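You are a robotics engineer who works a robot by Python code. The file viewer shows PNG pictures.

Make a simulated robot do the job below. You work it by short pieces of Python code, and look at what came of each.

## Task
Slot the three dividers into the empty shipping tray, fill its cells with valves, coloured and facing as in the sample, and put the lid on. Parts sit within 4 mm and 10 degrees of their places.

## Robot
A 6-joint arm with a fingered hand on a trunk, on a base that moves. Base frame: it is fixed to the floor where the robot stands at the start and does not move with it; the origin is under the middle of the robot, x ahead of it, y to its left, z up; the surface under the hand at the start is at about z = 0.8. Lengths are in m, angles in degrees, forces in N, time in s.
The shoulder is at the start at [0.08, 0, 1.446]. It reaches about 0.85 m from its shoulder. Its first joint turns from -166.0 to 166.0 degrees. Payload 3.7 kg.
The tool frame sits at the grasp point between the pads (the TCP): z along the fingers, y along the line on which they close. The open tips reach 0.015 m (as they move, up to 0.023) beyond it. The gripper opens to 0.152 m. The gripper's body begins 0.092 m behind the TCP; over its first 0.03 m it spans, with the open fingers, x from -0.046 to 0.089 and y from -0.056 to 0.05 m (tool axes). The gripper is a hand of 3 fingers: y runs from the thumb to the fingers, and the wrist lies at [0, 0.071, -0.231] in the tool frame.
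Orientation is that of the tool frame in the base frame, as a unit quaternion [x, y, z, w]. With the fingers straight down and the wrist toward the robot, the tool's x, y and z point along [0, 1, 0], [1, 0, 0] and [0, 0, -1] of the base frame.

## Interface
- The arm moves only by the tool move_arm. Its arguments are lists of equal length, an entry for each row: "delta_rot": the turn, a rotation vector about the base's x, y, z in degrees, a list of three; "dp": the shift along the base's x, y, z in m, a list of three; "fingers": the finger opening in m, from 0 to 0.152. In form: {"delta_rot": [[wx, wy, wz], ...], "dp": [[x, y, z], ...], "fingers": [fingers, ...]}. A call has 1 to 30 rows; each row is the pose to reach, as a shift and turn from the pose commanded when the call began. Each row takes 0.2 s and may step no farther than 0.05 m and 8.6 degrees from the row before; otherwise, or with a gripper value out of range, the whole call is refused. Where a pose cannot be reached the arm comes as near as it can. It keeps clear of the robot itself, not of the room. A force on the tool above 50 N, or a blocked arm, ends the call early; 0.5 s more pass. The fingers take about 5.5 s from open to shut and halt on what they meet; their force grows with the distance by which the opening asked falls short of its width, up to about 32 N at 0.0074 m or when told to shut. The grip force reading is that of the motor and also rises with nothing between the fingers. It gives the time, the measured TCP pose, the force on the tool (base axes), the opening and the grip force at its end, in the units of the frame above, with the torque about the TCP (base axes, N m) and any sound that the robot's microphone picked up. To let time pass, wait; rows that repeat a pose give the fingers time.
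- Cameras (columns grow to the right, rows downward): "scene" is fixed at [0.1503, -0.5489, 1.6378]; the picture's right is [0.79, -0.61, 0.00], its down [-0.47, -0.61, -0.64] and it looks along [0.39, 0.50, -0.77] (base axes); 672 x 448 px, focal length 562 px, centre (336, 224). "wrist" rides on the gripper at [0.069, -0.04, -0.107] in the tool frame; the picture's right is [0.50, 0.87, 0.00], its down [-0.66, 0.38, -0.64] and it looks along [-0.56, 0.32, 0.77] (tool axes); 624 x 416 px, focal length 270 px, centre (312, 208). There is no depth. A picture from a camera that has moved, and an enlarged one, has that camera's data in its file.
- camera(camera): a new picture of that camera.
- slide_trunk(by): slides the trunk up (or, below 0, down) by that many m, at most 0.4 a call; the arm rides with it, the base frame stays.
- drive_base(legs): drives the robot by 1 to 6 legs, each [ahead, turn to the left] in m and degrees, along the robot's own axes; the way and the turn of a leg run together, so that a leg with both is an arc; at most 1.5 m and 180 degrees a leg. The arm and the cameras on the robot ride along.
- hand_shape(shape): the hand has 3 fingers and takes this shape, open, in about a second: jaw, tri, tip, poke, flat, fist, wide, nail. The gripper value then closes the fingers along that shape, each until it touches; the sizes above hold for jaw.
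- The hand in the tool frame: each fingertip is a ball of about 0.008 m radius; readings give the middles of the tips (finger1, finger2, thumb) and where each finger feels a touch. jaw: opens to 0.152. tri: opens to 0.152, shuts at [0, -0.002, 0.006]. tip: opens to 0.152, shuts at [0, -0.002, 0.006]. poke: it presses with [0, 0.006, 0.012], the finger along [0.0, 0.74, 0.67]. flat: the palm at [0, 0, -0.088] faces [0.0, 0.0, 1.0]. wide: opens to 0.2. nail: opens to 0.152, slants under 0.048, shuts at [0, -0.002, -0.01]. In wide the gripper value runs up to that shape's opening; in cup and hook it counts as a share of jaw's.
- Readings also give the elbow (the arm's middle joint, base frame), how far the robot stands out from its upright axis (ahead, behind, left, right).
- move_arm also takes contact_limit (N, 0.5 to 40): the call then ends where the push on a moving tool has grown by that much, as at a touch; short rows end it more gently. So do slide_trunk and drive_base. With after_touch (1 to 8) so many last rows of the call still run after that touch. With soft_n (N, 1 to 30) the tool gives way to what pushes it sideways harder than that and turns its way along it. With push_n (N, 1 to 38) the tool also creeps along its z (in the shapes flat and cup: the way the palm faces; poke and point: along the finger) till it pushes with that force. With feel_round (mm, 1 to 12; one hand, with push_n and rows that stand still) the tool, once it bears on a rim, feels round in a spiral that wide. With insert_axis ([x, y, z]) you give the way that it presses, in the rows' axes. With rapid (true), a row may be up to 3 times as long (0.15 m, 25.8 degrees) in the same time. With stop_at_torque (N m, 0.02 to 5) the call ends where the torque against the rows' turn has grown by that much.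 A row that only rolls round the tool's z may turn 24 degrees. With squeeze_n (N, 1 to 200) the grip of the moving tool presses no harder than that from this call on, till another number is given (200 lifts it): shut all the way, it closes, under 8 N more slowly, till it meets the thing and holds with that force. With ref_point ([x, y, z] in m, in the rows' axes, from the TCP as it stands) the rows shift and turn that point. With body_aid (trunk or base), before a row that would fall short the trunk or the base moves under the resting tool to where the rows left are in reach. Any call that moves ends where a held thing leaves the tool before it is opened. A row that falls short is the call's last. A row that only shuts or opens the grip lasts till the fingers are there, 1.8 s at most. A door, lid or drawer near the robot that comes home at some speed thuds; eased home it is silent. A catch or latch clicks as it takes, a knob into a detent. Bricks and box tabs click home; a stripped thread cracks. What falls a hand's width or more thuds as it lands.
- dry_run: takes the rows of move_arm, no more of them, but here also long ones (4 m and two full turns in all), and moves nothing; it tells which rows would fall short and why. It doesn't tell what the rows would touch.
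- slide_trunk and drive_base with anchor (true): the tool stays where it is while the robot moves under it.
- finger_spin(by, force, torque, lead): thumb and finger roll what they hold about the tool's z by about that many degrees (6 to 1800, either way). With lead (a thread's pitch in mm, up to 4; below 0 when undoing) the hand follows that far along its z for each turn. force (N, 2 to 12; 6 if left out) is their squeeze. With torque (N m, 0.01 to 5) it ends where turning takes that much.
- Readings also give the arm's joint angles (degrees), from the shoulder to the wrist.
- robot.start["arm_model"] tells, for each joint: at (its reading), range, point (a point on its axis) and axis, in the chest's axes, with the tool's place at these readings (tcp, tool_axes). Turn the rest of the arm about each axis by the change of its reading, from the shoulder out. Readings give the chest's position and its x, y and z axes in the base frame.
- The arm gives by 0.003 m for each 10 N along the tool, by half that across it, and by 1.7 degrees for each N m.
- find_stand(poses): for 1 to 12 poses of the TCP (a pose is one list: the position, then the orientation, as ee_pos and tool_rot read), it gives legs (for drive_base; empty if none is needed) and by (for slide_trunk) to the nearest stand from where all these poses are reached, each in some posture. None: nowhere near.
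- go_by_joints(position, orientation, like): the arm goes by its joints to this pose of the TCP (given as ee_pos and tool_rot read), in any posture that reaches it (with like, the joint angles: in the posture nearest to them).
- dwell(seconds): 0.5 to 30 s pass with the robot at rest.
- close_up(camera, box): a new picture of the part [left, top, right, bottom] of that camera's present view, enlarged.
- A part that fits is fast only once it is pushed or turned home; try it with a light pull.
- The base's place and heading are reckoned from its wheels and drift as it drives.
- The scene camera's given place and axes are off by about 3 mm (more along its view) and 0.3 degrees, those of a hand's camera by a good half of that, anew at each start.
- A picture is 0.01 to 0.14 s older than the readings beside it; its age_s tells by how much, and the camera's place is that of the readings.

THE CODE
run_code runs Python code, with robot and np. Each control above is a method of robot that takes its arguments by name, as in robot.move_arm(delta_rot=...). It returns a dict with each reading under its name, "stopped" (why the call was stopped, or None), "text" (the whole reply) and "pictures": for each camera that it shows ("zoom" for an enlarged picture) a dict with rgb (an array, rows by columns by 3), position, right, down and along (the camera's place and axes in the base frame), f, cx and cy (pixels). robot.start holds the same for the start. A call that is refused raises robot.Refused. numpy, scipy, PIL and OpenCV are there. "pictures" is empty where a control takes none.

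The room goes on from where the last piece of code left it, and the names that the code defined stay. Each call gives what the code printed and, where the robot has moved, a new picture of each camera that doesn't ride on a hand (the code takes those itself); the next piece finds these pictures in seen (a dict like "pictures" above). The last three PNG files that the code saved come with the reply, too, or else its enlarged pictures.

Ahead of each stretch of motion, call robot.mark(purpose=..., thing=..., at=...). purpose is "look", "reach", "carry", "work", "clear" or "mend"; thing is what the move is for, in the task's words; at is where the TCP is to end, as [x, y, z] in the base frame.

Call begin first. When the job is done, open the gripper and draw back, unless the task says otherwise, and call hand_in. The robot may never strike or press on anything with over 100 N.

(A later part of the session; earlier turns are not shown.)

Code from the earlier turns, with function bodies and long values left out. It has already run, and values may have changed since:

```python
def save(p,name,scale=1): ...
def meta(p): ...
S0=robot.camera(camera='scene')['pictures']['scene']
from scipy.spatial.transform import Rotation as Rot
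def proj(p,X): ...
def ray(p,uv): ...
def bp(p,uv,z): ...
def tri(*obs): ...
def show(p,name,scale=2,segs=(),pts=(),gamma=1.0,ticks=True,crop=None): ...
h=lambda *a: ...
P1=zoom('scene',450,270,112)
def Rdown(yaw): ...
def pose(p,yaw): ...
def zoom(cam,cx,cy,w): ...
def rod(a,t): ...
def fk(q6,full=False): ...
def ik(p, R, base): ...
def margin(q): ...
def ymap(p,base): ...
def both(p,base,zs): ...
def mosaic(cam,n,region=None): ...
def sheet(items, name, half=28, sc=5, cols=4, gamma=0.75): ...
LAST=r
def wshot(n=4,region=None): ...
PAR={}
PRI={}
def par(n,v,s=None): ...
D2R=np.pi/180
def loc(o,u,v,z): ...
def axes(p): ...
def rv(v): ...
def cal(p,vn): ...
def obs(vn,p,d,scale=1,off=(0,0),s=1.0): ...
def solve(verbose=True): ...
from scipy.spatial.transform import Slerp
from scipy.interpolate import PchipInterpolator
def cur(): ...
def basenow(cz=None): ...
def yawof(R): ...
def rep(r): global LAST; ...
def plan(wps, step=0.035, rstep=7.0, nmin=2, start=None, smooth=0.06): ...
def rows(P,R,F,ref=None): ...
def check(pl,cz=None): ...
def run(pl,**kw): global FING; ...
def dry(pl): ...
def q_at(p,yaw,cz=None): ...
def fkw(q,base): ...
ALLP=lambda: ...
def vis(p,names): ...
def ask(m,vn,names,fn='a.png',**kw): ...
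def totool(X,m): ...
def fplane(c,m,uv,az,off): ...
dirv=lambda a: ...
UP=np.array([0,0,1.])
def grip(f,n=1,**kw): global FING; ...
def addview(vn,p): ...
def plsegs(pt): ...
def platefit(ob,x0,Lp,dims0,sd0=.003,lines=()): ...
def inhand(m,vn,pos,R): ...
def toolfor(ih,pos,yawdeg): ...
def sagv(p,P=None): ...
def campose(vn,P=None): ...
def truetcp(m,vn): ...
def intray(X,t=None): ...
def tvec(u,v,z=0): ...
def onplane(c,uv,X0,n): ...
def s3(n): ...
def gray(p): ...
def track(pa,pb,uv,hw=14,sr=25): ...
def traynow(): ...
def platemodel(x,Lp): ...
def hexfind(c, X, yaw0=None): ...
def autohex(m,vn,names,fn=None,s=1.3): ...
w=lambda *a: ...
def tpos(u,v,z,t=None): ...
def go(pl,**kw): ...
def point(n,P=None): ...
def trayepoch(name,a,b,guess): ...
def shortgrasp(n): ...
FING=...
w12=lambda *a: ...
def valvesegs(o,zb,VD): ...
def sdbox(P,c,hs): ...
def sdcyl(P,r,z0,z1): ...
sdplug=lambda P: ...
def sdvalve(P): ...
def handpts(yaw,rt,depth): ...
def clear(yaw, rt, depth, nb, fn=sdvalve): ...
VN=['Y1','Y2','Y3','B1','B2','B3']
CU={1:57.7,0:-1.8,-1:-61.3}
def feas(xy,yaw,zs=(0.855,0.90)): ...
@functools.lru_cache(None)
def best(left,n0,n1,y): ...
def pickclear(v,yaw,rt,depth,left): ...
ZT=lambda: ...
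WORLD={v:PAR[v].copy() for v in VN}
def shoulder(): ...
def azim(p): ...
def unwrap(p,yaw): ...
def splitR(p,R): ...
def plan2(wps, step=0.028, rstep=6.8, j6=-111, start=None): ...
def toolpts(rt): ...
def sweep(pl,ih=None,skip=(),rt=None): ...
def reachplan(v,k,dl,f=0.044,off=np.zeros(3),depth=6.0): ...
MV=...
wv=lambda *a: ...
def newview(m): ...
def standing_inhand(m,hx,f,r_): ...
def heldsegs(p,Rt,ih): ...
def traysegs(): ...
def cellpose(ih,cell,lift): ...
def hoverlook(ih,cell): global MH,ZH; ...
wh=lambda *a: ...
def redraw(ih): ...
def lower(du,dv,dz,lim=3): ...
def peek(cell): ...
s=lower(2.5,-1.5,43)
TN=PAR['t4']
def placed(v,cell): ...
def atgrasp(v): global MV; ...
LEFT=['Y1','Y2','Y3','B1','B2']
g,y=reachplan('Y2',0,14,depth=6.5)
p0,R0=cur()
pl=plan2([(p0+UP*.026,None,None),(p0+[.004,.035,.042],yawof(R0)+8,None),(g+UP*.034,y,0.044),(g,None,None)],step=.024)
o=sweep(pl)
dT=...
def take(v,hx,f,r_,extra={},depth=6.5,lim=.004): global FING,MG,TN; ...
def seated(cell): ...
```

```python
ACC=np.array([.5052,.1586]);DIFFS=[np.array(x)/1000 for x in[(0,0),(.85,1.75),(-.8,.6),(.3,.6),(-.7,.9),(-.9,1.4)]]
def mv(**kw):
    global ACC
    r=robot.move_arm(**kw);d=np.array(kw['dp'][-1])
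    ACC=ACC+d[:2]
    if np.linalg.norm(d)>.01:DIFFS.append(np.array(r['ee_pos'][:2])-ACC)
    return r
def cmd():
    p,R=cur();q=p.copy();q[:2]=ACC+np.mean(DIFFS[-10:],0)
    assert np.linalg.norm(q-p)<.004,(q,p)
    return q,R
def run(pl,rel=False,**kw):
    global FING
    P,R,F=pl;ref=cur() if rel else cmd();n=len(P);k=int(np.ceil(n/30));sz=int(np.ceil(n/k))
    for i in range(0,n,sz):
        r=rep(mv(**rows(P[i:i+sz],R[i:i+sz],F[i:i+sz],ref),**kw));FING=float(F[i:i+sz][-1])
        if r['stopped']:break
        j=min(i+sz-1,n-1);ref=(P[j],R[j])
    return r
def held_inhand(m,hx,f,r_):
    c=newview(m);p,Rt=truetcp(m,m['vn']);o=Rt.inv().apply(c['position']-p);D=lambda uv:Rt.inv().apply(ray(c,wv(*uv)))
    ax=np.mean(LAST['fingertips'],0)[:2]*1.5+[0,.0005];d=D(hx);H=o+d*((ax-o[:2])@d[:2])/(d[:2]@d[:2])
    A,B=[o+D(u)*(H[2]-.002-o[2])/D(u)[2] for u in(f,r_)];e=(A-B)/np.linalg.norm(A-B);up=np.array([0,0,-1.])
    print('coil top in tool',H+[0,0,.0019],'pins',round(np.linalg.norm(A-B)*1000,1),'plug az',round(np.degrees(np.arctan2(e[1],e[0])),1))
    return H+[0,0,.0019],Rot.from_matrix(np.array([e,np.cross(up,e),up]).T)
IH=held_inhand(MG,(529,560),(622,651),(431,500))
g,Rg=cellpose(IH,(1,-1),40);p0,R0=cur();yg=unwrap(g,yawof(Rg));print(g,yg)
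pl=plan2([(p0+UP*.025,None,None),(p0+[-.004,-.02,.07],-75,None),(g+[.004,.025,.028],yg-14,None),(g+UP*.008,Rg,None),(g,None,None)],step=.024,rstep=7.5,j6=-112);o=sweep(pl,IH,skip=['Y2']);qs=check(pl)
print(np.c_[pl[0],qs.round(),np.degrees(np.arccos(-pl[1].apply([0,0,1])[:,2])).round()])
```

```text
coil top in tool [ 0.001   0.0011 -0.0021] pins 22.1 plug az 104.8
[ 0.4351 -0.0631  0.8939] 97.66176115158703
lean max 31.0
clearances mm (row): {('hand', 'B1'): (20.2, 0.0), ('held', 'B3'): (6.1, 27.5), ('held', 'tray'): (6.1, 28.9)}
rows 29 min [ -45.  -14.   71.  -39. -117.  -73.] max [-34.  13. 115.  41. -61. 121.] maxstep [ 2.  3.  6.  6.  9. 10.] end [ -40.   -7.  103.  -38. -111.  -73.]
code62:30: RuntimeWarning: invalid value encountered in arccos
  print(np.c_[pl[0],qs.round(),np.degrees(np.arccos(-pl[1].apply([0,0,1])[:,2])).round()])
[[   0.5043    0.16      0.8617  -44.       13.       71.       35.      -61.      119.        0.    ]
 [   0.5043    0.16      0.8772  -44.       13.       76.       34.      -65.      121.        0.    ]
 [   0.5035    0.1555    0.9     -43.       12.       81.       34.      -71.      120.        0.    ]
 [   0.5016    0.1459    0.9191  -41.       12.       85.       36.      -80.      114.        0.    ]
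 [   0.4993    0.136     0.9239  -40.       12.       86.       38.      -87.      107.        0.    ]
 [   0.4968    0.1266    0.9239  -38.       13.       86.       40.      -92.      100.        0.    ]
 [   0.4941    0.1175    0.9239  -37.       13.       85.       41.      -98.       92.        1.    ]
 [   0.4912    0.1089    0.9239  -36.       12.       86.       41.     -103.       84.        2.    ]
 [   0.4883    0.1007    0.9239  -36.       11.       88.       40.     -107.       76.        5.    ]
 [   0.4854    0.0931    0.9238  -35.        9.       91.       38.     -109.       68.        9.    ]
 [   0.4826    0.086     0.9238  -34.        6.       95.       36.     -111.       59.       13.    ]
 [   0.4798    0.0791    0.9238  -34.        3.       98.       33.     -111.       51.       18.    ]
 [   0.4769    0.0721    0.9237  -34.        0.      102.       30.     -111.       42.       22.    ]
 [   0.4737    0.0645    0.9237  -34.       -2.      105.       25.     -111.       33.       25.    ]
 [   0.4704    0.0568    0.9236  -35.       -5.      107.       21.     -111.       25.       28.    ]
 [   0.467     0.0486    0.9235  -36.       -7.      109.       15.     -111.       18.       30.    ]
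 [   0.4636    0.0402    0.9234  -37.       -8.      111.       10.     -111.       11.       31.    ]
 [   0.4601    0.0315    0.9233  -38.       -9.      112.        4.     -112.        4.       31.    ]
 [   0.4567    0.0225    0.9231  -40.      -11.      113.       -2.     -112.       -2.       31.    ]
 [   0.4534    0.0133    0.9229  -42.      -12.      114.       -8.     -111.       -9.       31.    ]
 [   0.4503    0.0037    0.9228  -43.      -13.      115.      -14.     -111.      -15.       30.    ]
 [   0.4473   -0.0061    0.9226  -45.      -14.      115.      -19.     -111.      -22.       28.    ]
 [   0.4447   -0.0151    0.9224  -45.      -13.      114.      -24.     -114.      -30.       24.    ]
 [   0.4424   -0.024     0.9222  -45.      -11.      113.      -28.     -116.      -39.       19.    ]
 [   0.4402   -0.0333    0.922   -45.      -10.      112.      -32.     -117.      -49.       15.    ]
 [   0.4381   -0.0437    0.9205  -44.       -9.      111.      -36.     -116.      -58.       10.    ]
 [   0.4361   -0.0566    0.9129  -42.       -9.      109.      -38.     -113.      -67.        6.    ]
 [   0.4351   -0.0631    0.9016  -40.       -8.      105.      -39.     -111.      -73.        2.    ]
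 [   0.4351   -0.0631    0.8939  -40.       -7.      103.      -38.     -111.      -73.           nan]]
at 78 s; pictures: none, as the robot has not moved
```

```python
def plan2(wps,step=0.028,rstep=6.8,j6=-111,start=None):
    p0,R0=start or cmd();y,t=splitR(p0,R0);K=[[*p0,y,*t,FING]]
    for p,R,f in wps:
        if R is None:pass
        elif isinstance(R,Rot):y,t=splitR(p,R)
        else:y,t=R,np.zeros(3)
        K.append([*p,y,*t,K[-1][7] if f is None else f])
    K=np.array(K);D=np.diff(K,axis=0)
    s=np.r_[0,np.cumsum(np.maximum(np.maximum(np.linalg.norm(D[:,:3],axis=1)/step,np.abs(D[:,3])/rstep),1e-3))]
    u=np.linspace(0,s[-1],160);X=PchipInterpolator(s,K)(u)
    mk=lambda x,tau:Rot.from_rotvec(dirv(azim(x[:3])-90)*tau*D2R)*Rot.from_rotvec(x[4:7])*Rdown(x[3])
    need=np.zeros(len(u));b=basenow()
    for i,x in enumerate(X):
        for tau in range(0,50):
            q=ik(x[:3],mk(x,tau).as_matrix(),b)
            if q and q[0][4]>=j6 and q[0][2]>=24:break
        need[i]=tau
    tau=need.copy()
    if need.max()>0:
        for _ in range(250):tau[1:-1]=np.maximum((tau[:-2]+tau[1:-1]+tau[2:])/3,need[1:-1])
        tau=np.minimum(tau,np.maximum(need,np.minimum(u,s[-1]-u)**2*2.0))
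    Rs=Rot.concatenate([mk(x,t) for x,t in zip(X,tau)])
    c=np.r_[0,np.cumsum(np.maximum(np.maximum(np.linalg.norm(np.diff(X[:,:3],axis=0),axis=1)/step,np.degrees((Rs[1:]*Rs[:-1].inv()).magnitude())/(rstep+1)),1e-6))]
    n=max(2,int(np.ceil(c[-1]+2)));w_=np.minimum(1,np.minimum(np.arange(1,n+1),np.arange(n,0,-1))/3.);t=np.minimum(np.cumsum(w_)/w_.sum()*c[-1],c[-1])
    print('lean max',tau.max().round(1))
    return np.stack([np.interp(t,c,X[:,k]) for k in range(3)],1),Slerp(c,Rs)(t),np.interp(t,c,X[:,7])
pl=plan2([(p0+UP*.025,None,None),(p0+[-.004,-.015,.07],-72,None),(g+[.004,.055,.026],yg-12,None),(g+UP*.008,Rg,None),(g,None,None)],step=.026,rstep=7.5,j6=-112.5);o=sweep(pl,IH,skip=['Y2']);qs=check(pl)
if min([v[0] for v in o.values()]+[9])>3 and qs[:,4].min()>-114:
    robot.mark(purpose='carry',thing='yellow valve',at=(g-UP*.04).tolist());go(pl);hoverlook(IH,(1,-1));print('off command',cur()[0]-cmd()[0])
```

```text
lean max 31.0
clearances mm (row): {('hand', 'B1'): (20.2, 0.0), ('held', 'B2'): (24.9, 22.4), ('held', 'tray'): (6.2, 28.9), ('held', 'B3'): (5.9, 27.2)}
rows 29 min [ -51.  -12.   72.  -39. -112.  -73.] max [-38.  15. 113.  40. -62. 121.] maxstep [ 4.  3.  6.  6.  8. 11.] end [ -40.   -7.  103.  -38. -111.  -73.]
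rows 29 min [ -51.  -12.   72.  -39. -112.  -73.] max [-38.  15. 113.  40. -62. 121.] maxstep [ 4.  3.  6.  6.  8. 11.] end [ -40.   -7.  103.  -38. -111.  -73.]
would fall short: row 26 (row 26: joint 5 at its end (1 is at the shoulder); short by 0.021 m and 347.0 degrees; another posture of the arm reaches the last pose; with body_aid the robot looks for a place from which the rows are in reach)
fingertips at the last pose, as now bent (base frame): [[0.415, -0.054, 0.889], [0.454, -0.05, 0.889], [0.439, -0.086, 0.889]]
Traceback (most recent call last):
  File "code63", line 30, in <module>
    robot.mark(purpose='carry',thing='yellow valve',at=(g-UP*.04).tolist());go(pl);hoverlook(IH,(1,-1));print('off command',cur()[0]-cmd()[0])
                                                                            ~~^^^^
  File "code40", line 8, in go
    if 'every row is in reach' not in d['text']:print(d['text']);raise RuntimeError('not in reach')
                                                                 ^^^^^^^^^^^^^^^^^^^^^^^^^^^^^^^^^^
RuntimeError: not in reach
at 78 s; pictures: scene
```

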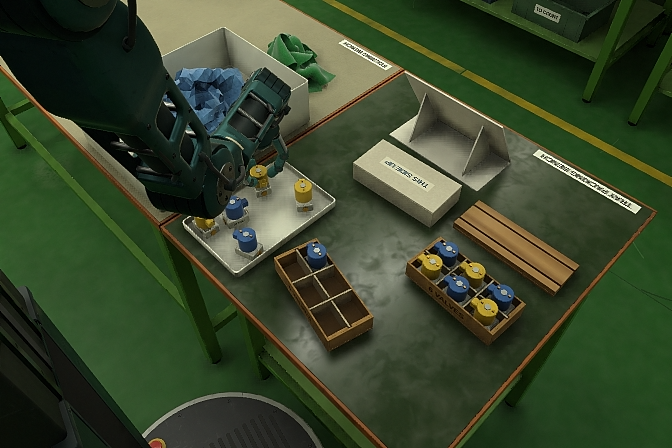

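```python
def rows(P,R,F,ref=None):
    p0,R0=ref or cur();V=(R*R0.inv()).as_rotvec(degrees=True);prev=np.zeros(3)
    for i,v in enumerate(V):
        n=np.linalg.norm(v)
        if n>1 and np.linalg.norm(v*(1-360/n)-prev)<np.linalg.norm(v-prev):V[i]=v*(1-360/n)
        prev=V[i]
    return dict(dp=(P-p0).tolist(),delta_rot=V.tolist(),fingers=[float(x) for x in F])
V=np.array(rows(*pl)['delta_rot']);st=np.linalg.norm(np.diff(V,axis=0),axis=1);print(st.round(1))
robot.mark(purpose='carry',thing='yellow valve',at=(g-UP*.04).tolist());go(pl);hoverlook(IH,(1,-1));print('off command',cur()[0]-cmd()[0])
```

```text
[ 0.   5.5  8.3  8.3  8.3  8.3  8.3  8.3  8.4  8.4  8.4  8.4  8.4  8.4  8.4  8.5  8.5  8.6  8.6  8.8  8.9  9.1  9.5  9.4 10.9 11.7  8.8  1.7]
rows 29 min [ -51.  -12.   72.  -39. -112.  -73.] max [-38.  15. 113.  40. -62. 121.] maxstep [ 4.  3.  6.  6.  8. 11.] end [ -40.   -7.  103.  -38. -111.  -73.]
t 84.2 p [ 0.4361 -0.0639  0.8958] yaw 97.8 z [ 0.004 -0.004 -1.   ] F [0.6, 1.3, -1.6] T [-0.01, 0.01, -0.01] w 0.0299 gf 12.3 q [-39.8, -6.8, 0.0, 102.8, -38.5, -111.2, -73.1] chest 1.4763 STOP None
  > touch: [[0.0147, 0.0096, 0.0068], [-0.0137, 0.0083, 0.0057], [-0.0001, -0.0164, 0.0058]]
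  > joints allow a turn about the tool's z of: [0.0, -90.0]
top [ 57.02 -19.7   59.94] bottom [ 56.85 -19.46   7.44] want 57.7 -20.75
off command [ 0.0008 -0.0007  0.    ]
at 84 s; pictures: scene, a.png, b.png
```

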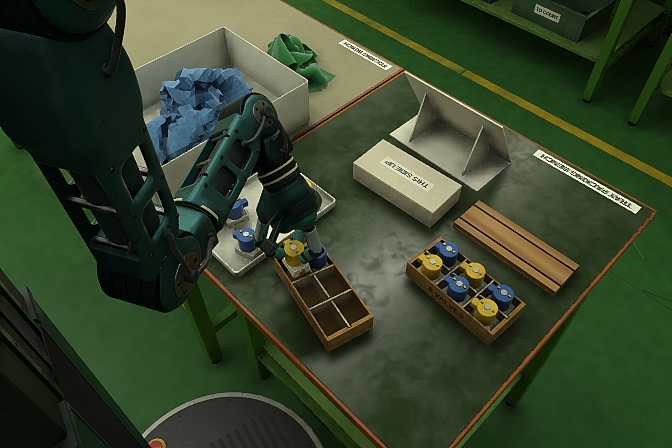

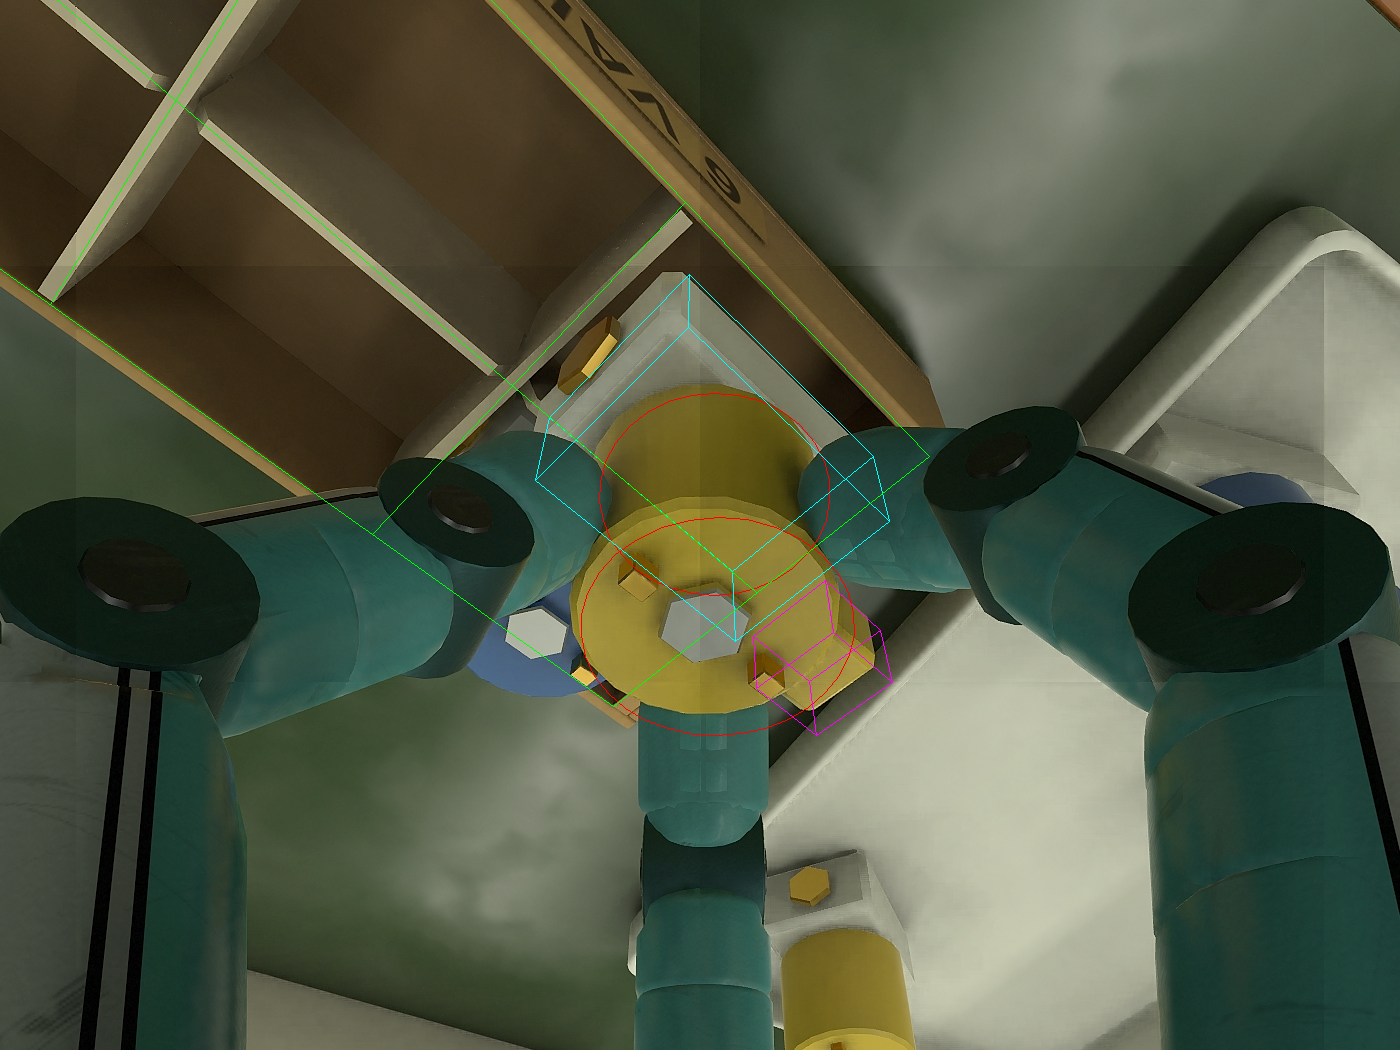

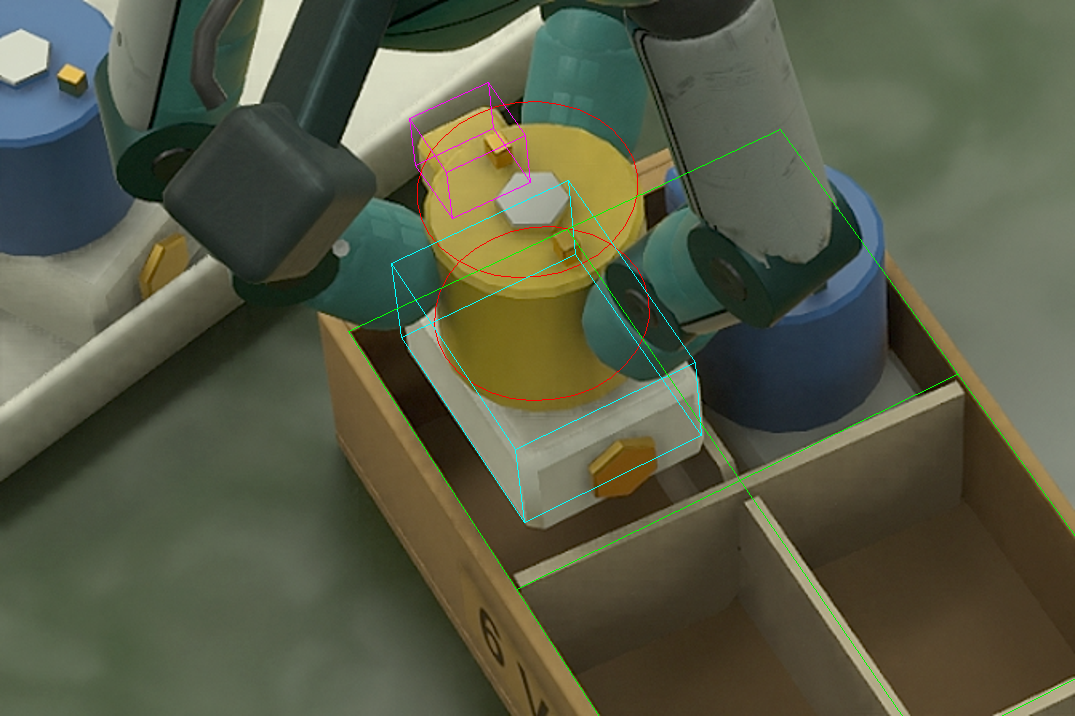

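```python
def stereo(pairs,ih,cell,du0=0):
    c=cal(MH,MH['vn']);cs=cal(ZH,'scene');p,Rt=truetcp(MH,MH['vn']);Xs=[]
    for a,b in pairs:
        X,e=tri((c,wh(*a)),(cs,np.array(b)/1.6));print(intray(X,TN),e,Rt.inv().apply(X-p));Xs.append(X)
    ih=(Rt.inv().apply(Xs[0]-UP*.0019-p),ih[1]);redraw(ih)
    top=intray(p+Rt.apply(ih[0]),TN);return ih,np.array([CU[cell[0]]+du0,20.75*cell[1],18])-top
IH,e=stereo([((704,628),(533,197)),((765,686),(498,143)),((639,586),(566,241))],IH,(1,-1),0.5);print(e,LAST['fingertips'])
```

```text
[ 54.06 -20.26  61.6 ] [0.0, 0.0] [ 0.0022 -0.0016 -0.0038]
[ 64.12 -20.83  64.49] [0.1, 0.1] [ 0.0002  0.0082 -0.0067]
[ 43.57 -20.01  62.63] [0.3, 0.3] [ 0.0047 -0.0118 -0.0048]
top [ 54.06 -20.26  59.7 ] bottom [ 53.89 -20.01   7.2 ]
[  4.14  -0.49 -41.7 ] [[0.0197, 0.0106, 0.006], [-0.0192, 0.0112, 0.0067], [0.0001, -0.0238, 0.0063]]
at 84 s; pictures: a.png, b.png
```

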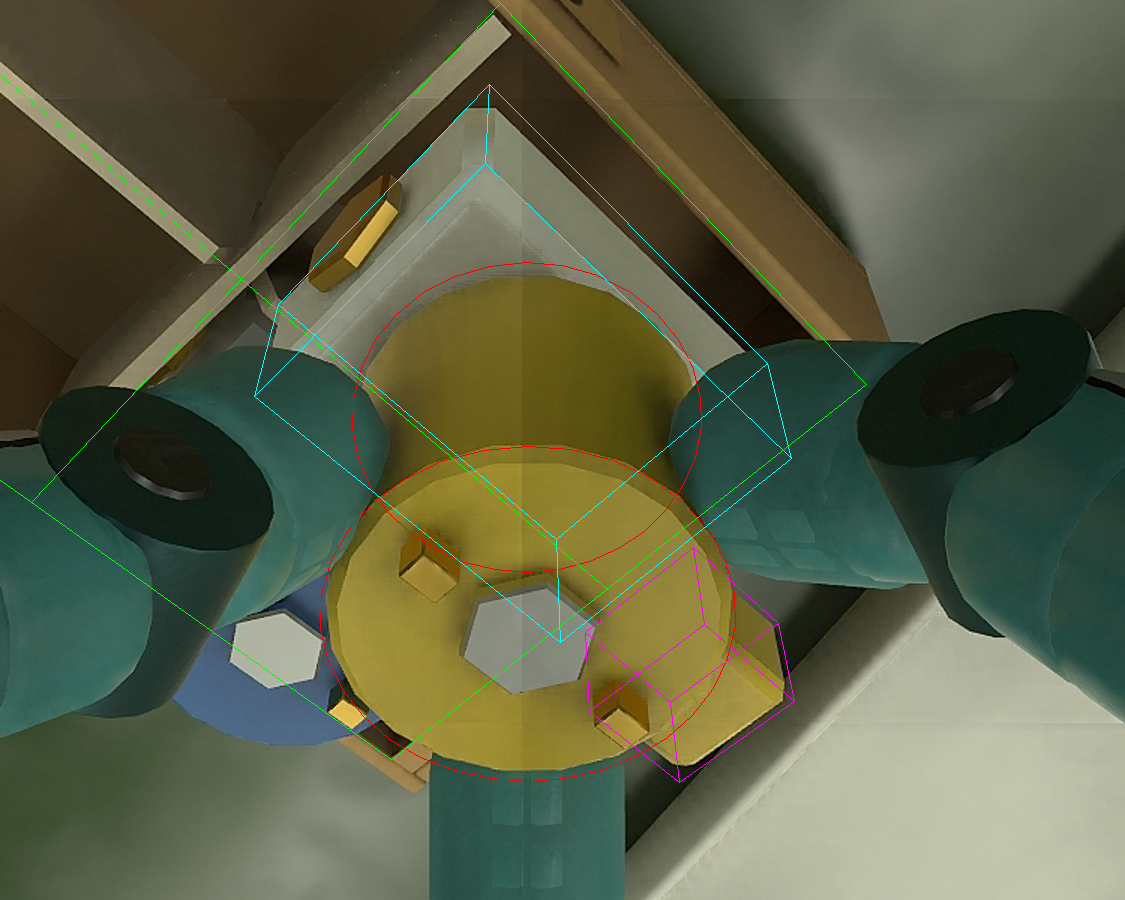

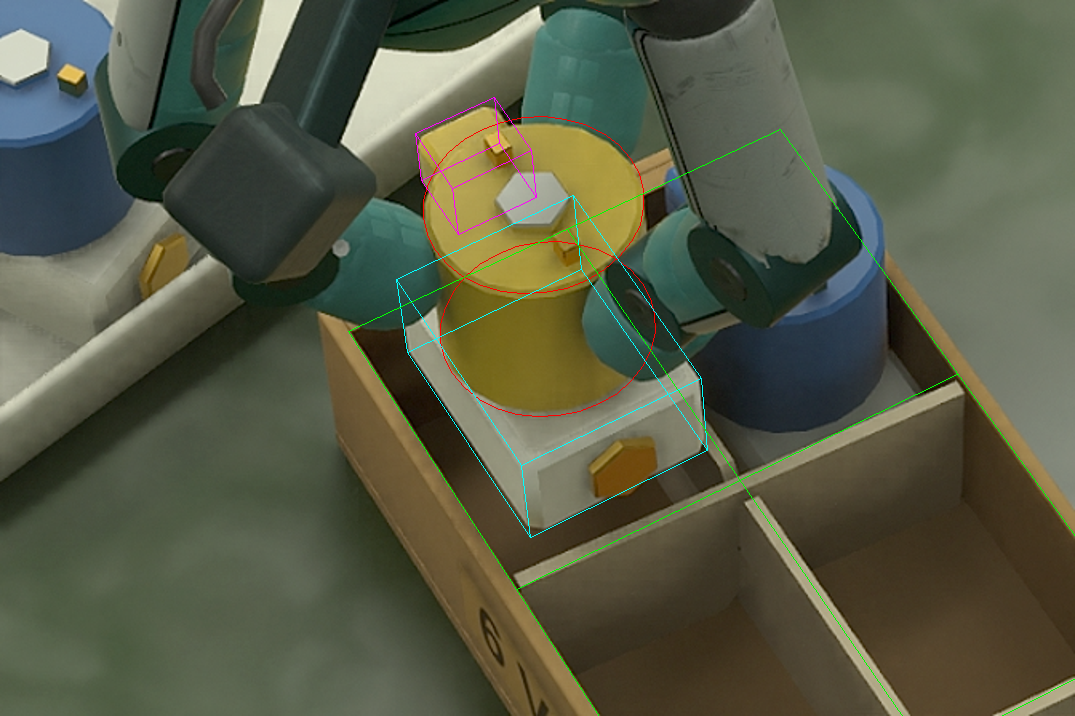

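```python
L_=[]
for n in ['MW0','MW1','MW2','MW3','MW5','MW6','MW9','MW11','MW12','MW15','MW17','MV','MG','MH']:
    m=globals()[n];Rt=Rot.from_quat(m['quat']);L_.append((Rt.inv().apply(m['position']-m['tcp']),Rt.inv()*Rot.from_matrix(axes(m))));print(n,L_[-1][0],end='; ')
CT=np.median([l[0] for l in L_],0);CR=Rot.concatenate([l[1] for l in L_]).mean()
def fixm(m):
    Rt=Rot.from_matrix(axes(m))*CR.inv();m['quat']=Rt.as_quat();m['tcp']=m['position']-Rt.apply(CT);return m
def wshot(n=4,region=None):return fixm(mosaic('wrist',n,region))
fixm(MG);fixm(MH)
def held_inhand(m,hx,f,r_,conv=wv,ax=np.array([0,.0009])):
    c=cal(m,m['vn']) if 'vn' in m else newview(m);p,Rt=truetcp(m,m['vn']);o=Rt.inv().apply(c['position']-p);D=lambda uv:Rt.inv().apply(ray(c,conv(*uv)))
    d=D(hx);H=o+d*((ax-o[:2])@d[:2])/(d[:2]@d[:2])
    A,B=[o+D(u)*(H[2]-.002-o[2])/D(u)[2] for u in(f,r_)];e=(A-B)/np.linalg.norm(A-B);up=np.array([0,0,-1.])
    print('coil top in tool',H+[0,0,.0019],'pins',round(np.linalg.norm(A-B)*1000,1),'plug az',round(np.degrees(np.arctan2(e[1],e[0])),1))
    return H+[0,0,.0019],Rot.from_matrix(np.array([e,np.cross(up,e),up]).T)
print();held_inhand(MG,(529,560),(622,651),(431,500))
IH=held_inhand(MH,(704,628),(765,686),(639,586),wh);redraw(IH)
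```

```text
MW0 [ 0.0686 -0.0407 -0.1074]; MW1 [ 0.0668 -0.0396 -0.1081]; MW2 [ 0.0699 -0.0375 -0.108 ]; MW3 [ 0.0699 -0.0394 -0.1052]; MW5 [ 0.0688 -0.0381 -0.1072]; MW6 [ 0.0696 -0.038  -0.1059]; MW9 [ 0.0713 -0.0385 -0.1068]; MW11 [ 0.0695 -0.039  -0.1059]; MW12 [ 0.0705 -0.0383 -0.1073]; MW15 [ 0.0712 -0.0385 -0.1077]; MW17 [ 0.068  -0.0394 -0.1063]; MV [ 0.0687 -0.039  -0.1071]; MG [ 0.0689 -0.0386 -0.1075]; MH [ 0.0694 -0.0406 -0.1052]; 
coil top in tool [ 0.0004  0.0016 -0.0001] pins 22.4 plug az 104.8
coil top in tool [ 0.0003  0.0015 -0.0011] pins 22.1 plug az 105.0
top [ 55.61 -18.69  56.86] bottom [ 55.36 -18.49   4.36]
at 84 s; pictures: a.png, b.png
```

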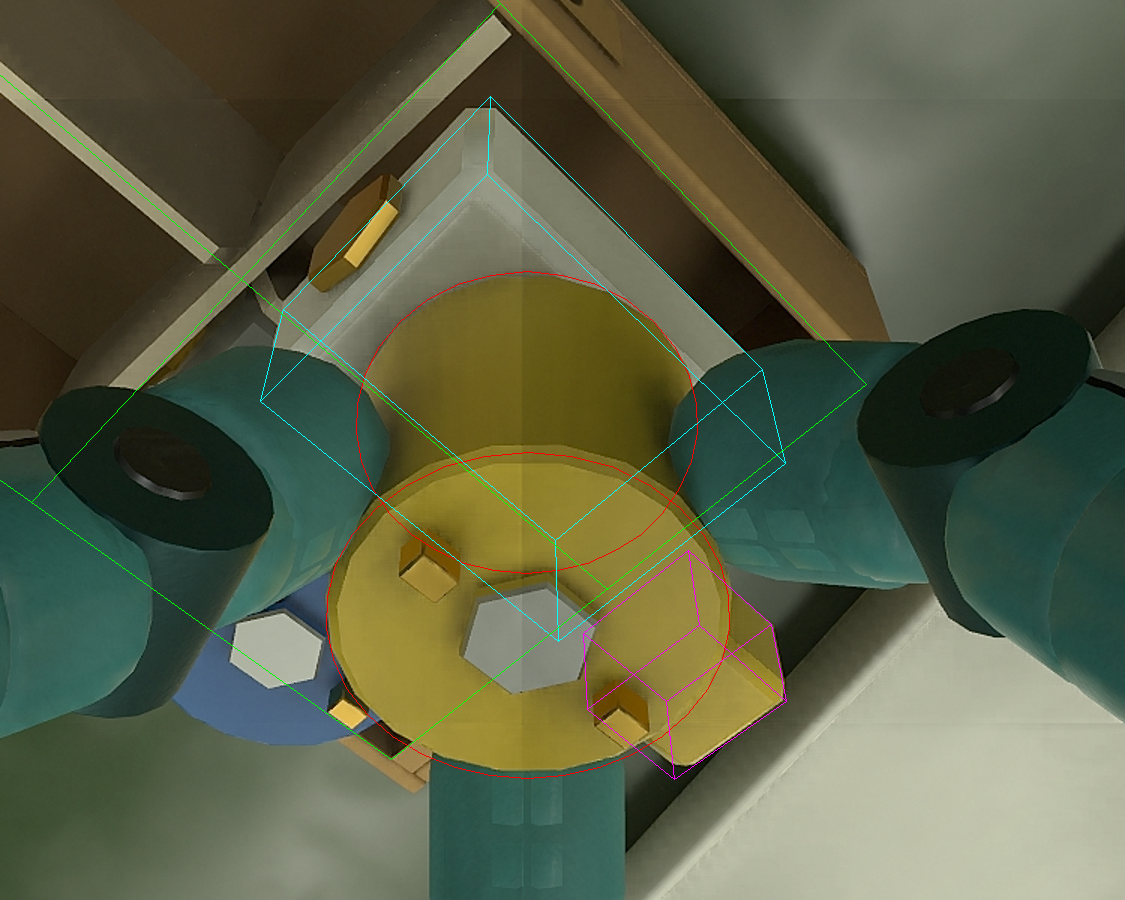

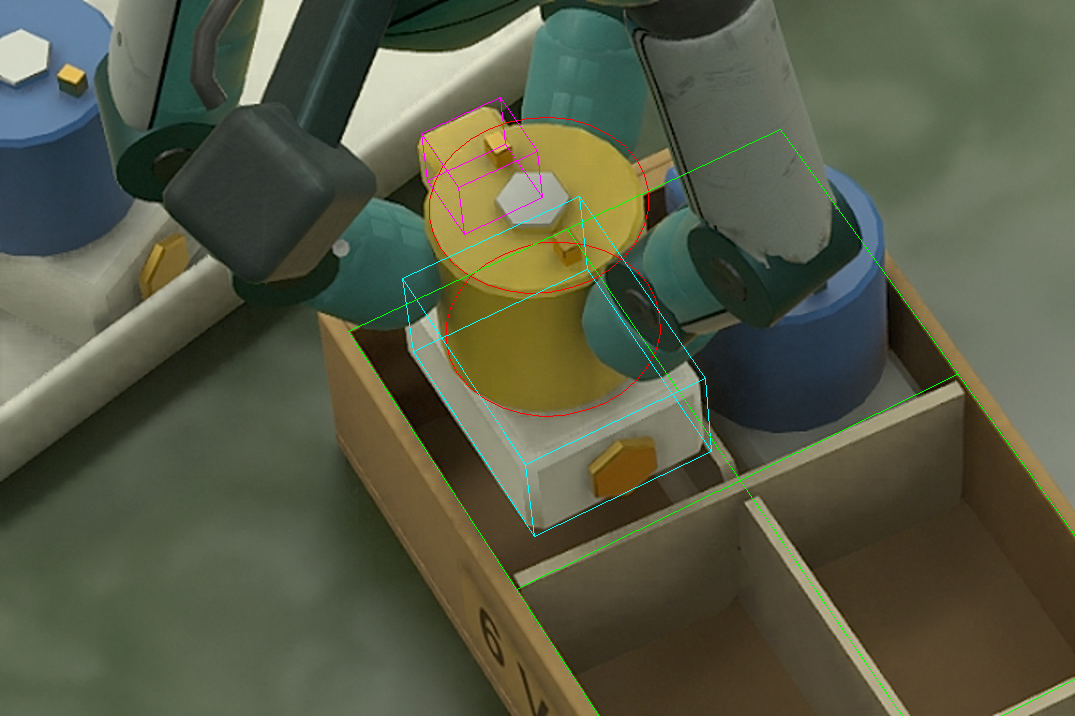

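```python
c=cal(MH,MH['vn']);print('B3 by wrist',intray(bp(c,wh(536,633),tpos(0,0,20)[2]),TN))
for n in('h.0','h.1','h.3'):
    z=cal(P1,'scene');u,a=hexfind(z,point(n));print(n,(bp(z,u,point(n)[2])-point(n))*1000)
def campos():
    return fixm(dict(robot.camera(camera='wrist')['pictures']['wrist']))['tcp']
def lower(du,dv,dz,lim=3):
    p0,R0=cur();a=campos();pl=plan([(p0+tvec(du,dv,-1.5),None,None),(p0+tvec(du,dv,-dz),None,None)],step=0.005)
    r=run(pl,rel=True,contact_limit=lim);d=intray(campos(),TN)-intray(a,TN);print('moved',d);return -d[2]
s=lower(2.5,-1.2,40)
if s>37.5:
    robot.mark(purpose='clear',thing='yellow valve',at=(cur()[0]+UP*.03).tolist());grip(0.039)
peek((1,-1))
```

```text
B3 by wrist [56.89 23.29 20.  ]
h.0 [0.1009 0.0525 0.    ]
h.1 [0.0582 0.0736 0.    ]
h.3 [ 0.0937 -0.0588  0.    ]
t 86.9 p [ 0.4364 -0.0604  0.8553] yaw 97.8 z [ 0.004 -0.002 -1.   ] F [-0.5, -0.4, -1.0] T [0.01, 0.01, -0.02] w 0.0298 gf 11.6 q [-40.3, -6.0, 0.0, 93.1, -36.6, -104.5, -67.0] chest 1.4763 STOP None
  > touch: [[0.0147, 0.0086, 0.0063], [-0.0139, 0.0074, 0.0054], [-0.0001, -0.0178, 0.0056]]
  > joints allow a turn about the tool's z of: [20.0, -90.0]
moved [  2.32  -2.68 -39.35]
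t 88.1 p [ 0.4361 -0.0608  0.8553] yaw 97.8 z [ 0.004 -0.002 -1.   ] F [0.0, -0.1, 0.7] T [-0.01, -0.03, 0.0] w 0.038 gf 0.0 q [-40.3, -6.0, 0.0, 93.1, -36.6, -104.5, -67.0] chest 1.4763 STOP None
  > mean force: [0.12, 0.17, -0.65]
  > joints allow a turn about the tool's z of: [20.0, -90.0]
tips [[0.0238, 0.0141, 0.0061], [-0.0236, 0.0136, 0.0054], [0.0, -0.027, 0.0051]]
at 88 s; pictures: scene, a.png, b.png
```

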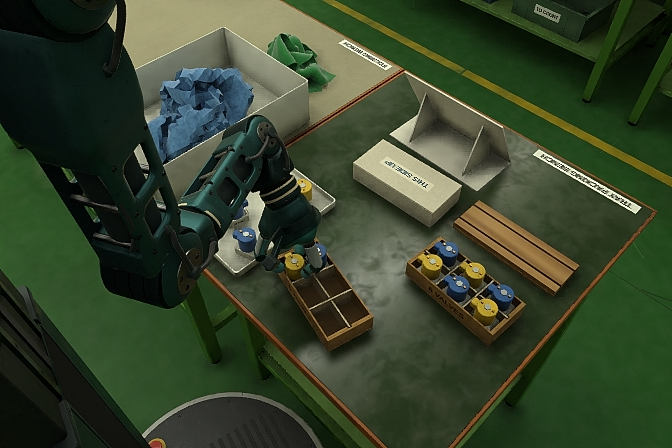

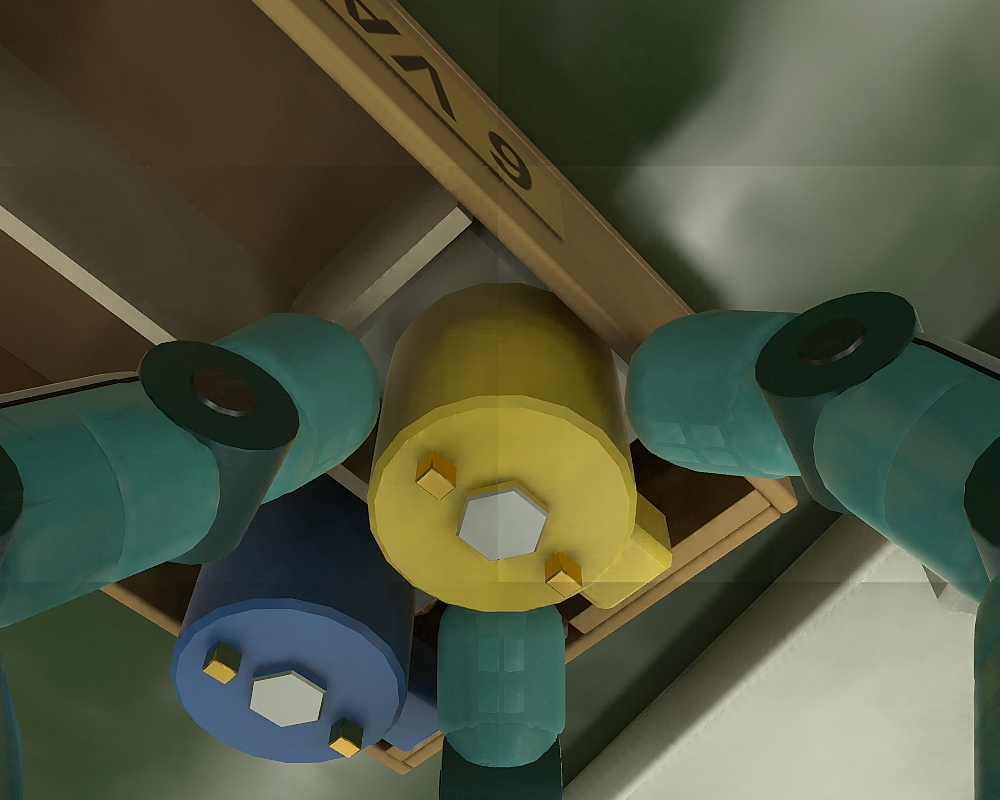

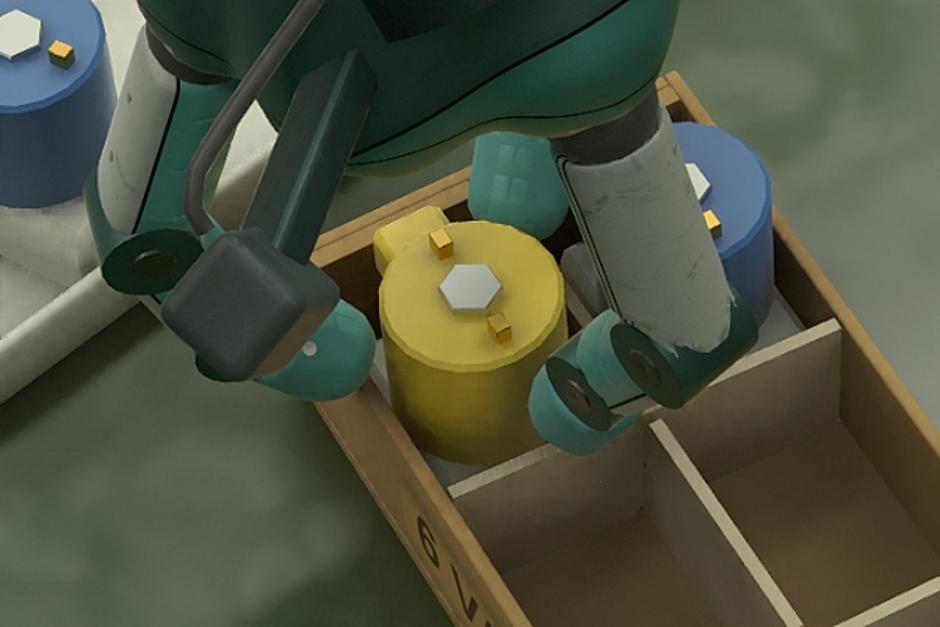

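```python
def mv(**kw):
    global ACC
    r=dict(robot.move_arm(**kw));d=np.array(kw['dp'][-1]);ACC=ACC+d[:2]
    r['ee_pos']=(.7*campos()+.3*np.array(r['ee_pos'])).round(4).tolist()
    if np.linalg.norm(d)>.01:DIFFS.append(np.array(r['ee_pos'][:2])-ACC)
    return r
LAST['ee_pos']=(.7*campos()+.3*cur()[0]).tolist()
placed('Y2',(1,-1));WORLD['B3'][:2]=tpos(56.9,23.3,0)[:2]
g,y=reachplan('Y3',0,14,depth=6.5);print(g,y);p0,R0=cmd()
pl=plan2([(p0+UP*.026,None,None),(p0+[.02,.025,.040],yawof(R0)-2,None),(g+UP*.028,y,0.044),(g,None,None)],step=.024,j6=-113);o=sweep(pl);qs=check(pl)
if min([v[0] for k,v in o.items() if v[1]>2.5]+[9])>1.5 and qs[:,4].min()>-114:
    robot.mark(purpose='reach',thing='yellow valve',at=g.tolist());go(pl);atgrasp('Y3')
    dT,TC1,TC2=traynow();TN=PAR['t']+dT;show(zoom('scene',322,295,170),'b.png',gamma=.7,scale=1.5);print(seated((1,1)),seated((1,-1)))
```

```text
[0.5491 0.0721 0.855 ] 75.39458303192393
lean max 8.0
clearances mm (row): {('hand', 'Y2'): (1.0, 1.0), ('hand', 'B3'): (4.5, 0.0), ('hand', 'tray'): (2.7, 0.0), ('hand', 'Y3'): (4.9, 11.2)}
rows 12 min [ -44.   -7.   35.  -38. -113.  -70.] max [ -41.   34.  100.  -23. -102.  -35.] maxstep [ 1. 11. 21.  3.  5.  5.] end [ -44.   34.   35.  -23. -102.  -35.]
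rows 12 min [ -44.   -7.   35.  -38. -113.  -70.] max [ -41.   34.  100.  -23. -102.  -35.] maxstep [ 1. 11. 21.  3.  5.  5.] end [ -44.   34.   35.  -23. -102.  -35.]
t 91.0 p [0.5487 0.0719 0.8552] yaw 75.3 z [ 0.004  0.001 -1.   ] F [0.5, -0.4, -0.1] T [0.01, -0.01, 0.01] w 0.0436 gf 0.2 q [-43.9, 33.6, 0.0, 35.7, -23.6, -101.8, -35.3] chest 1.4763 STOP None
  > joints allow a turn about the tool's z of: [30.0, -130.0]
[[0.0255, 0.015, 0.0062], [-0.0261, 0.0147, 0.0059], [0.0, -0.0301, 0.0066]]
A [ 2.34 -0.12] 0.99; B [ 2.39 -0.03] 0.99; D [ 2.46 -0.01] 0.98; Db [ 2.49 -0.02] 0.94; Cb [ 2.21 -0.13] 0.89; 
tray shift [ 2.38 -0.06] -0.0
(array([-0.83,  2.52,  0.  ]), 78) (array([-1.27,  0.11,  0.  ]), 79)
at 91 s; pictures: scene, a.png, b.png
```

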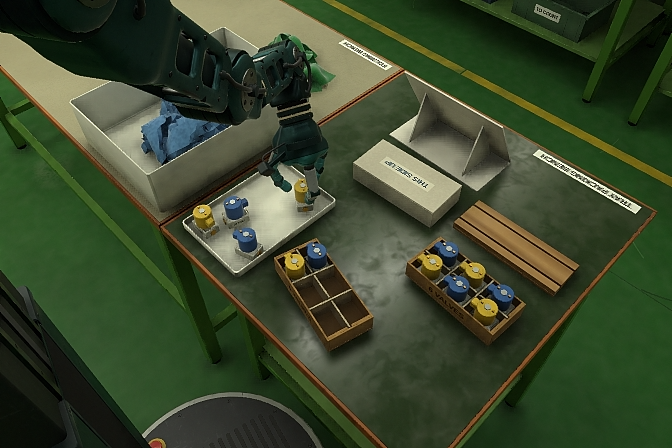

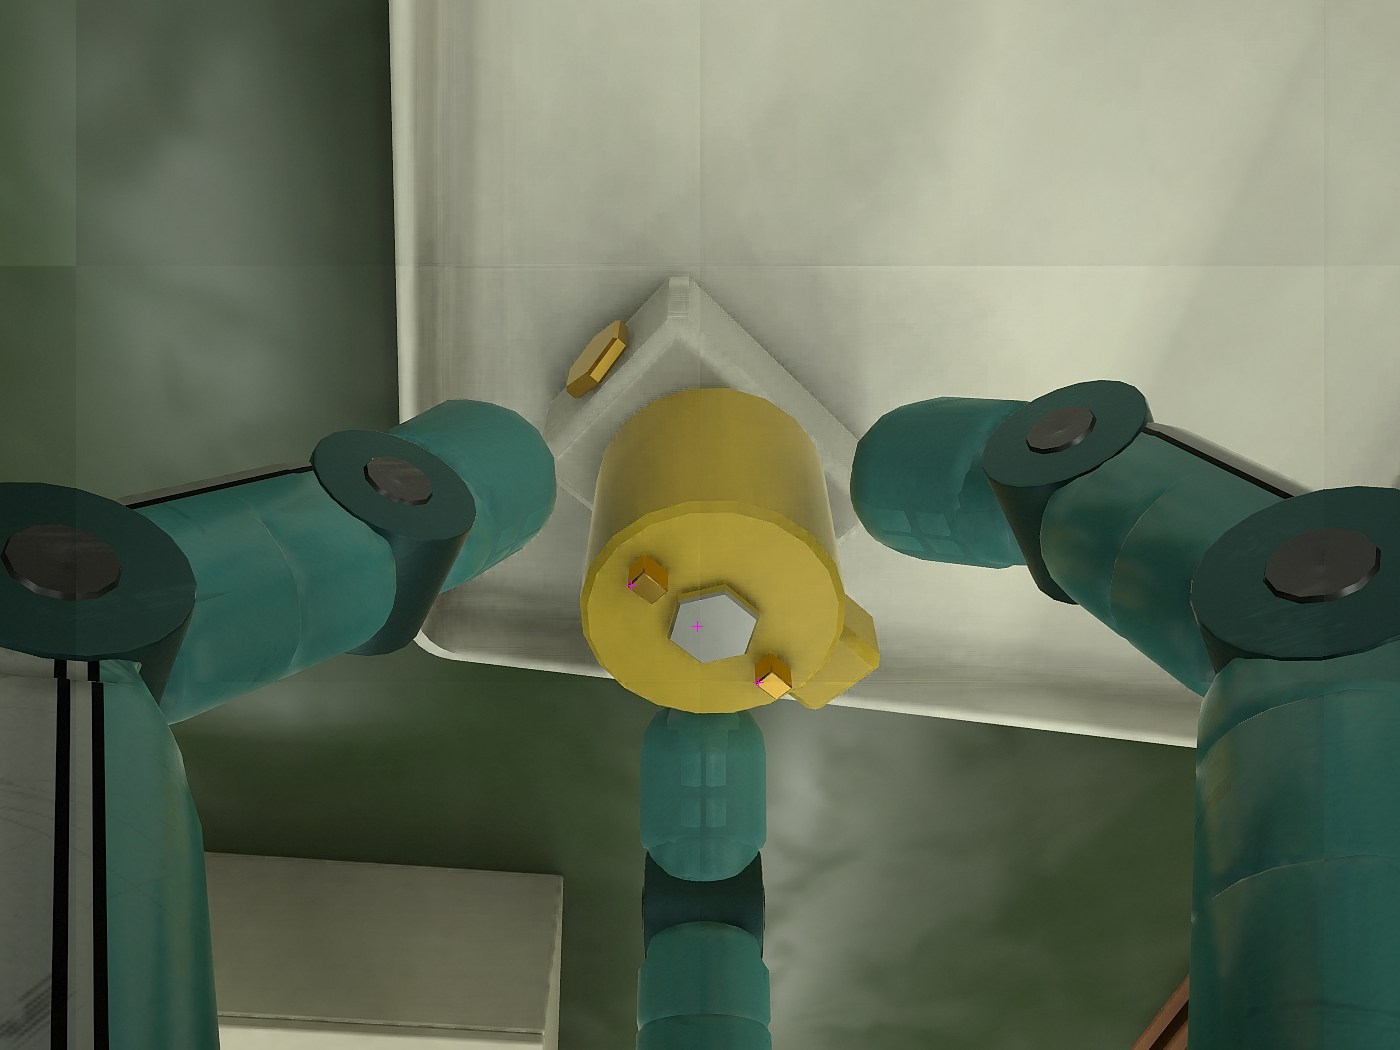

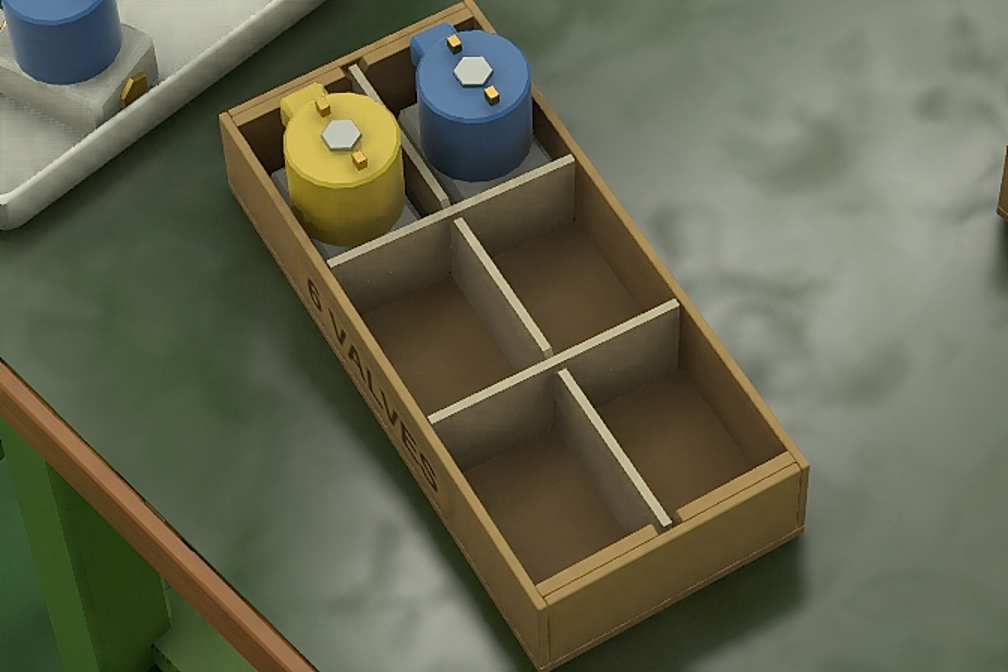

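```python
def take(v,hx,f,r_,extra={},depth=6.5,lim=.004,gain=1.0):
    global FING,TN,MG
    obs(MV['vn'],MV,{v+'.h':hx,v+'.f':f,v+'.r':r_,**extra},1,(548,150));solve([v,'he','v_'+MV['vn']]);TN=PAR['t']+dT
    for o in LEFT:WORLD[o]=PAR[o].copy()
    p,Rt=truetcp(MV,MV['vn']);c=cal(MV,MV['vn']);X=bp(c,wh(*hx),PAR['z0'][0]+PAR['vd'][1]);X[2]=ZT()+(6-depth)/1000
    d=(X-p-Rt.apply([0,.001,0]))*gain;print('offset',d);assert np.linalg.norm(d)<lim
    r=rep(mv(dp=[d.tolist()]*2,delta_rot=[[0,0,0]]*2,fingers=[FING-.004,0.0],squeeze_n=12));FING=0.0;print(r['fingertips'])
    LEFT.remove(v);MG=wshot(4,(160,105,460,310));show(MG,'a.png',scale=1.5,crop=(900,400,1650,1000),gamma=.8)
take('Y3',(713,629),(775,686),(648,588),{'lid.Db':(564,875)})
```

```text
rms 19.81 [('scene', 'Y3.h', array([0.5, 2.3])), ('w3', 'L.2', array([4. , 0.6])), ('w9', 'lid.C', array([-1. ,  2.8])), ('scene', 't3.Ag', array([ 3.8, -0.5])), ('w17', 't3.Ag', array([-1.1,  2.6])), ('w19', 'B2.f', array([0.9, 2.3])), ('w19', 't4.Ab', array([-0.5, -4.1])), ('w26', 'lid.Db', array([-419.8,  -10.8]))]
Y3 [549.21  70.85  58.97] +- [0.36 0.54 0.71]
he [ 0.16  0.72 -4.06 -0.03 -0.01  0.02] +- [0.29 0.35 0.52 0.05 0.06 0.05]
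v_w26 [-0.85  0.43  0.39 -0.02  0.08 -2.97] +- [0.51 0.48 0.44 0.08 0.09 0.51]
offset [ 0.0005  0.0022 -0.001 ]
t 92.7 p [0.5498 0.0725 0.8542] yaw 75.3 z [ 0.004 -0.001 -1.   ] F [0.4, -0.1, 0.6] T [0.01, 0.01, 0.03] w 0.0356 gf 8.6 q [-44.1, 34.3, 0.0, 34.1, -23.4, -101.1, -34.8] chest 1.4763 STOP None
  > touch: [[0.0099, 0.0062, 0.0056], [-0.0157, 0.0114, 0.0065], [-0.0006, -0.02, 0.0051]]
  > joints allow a turn about the tool's z of: [20.0, -130.0]
[[0.0151, 0.0095, 0.0054], [-0.0207, 0.012, 0.0042], [0.0002, -0.0262, 0.0044]]
at 93 s; pictures: scene, a.png
```

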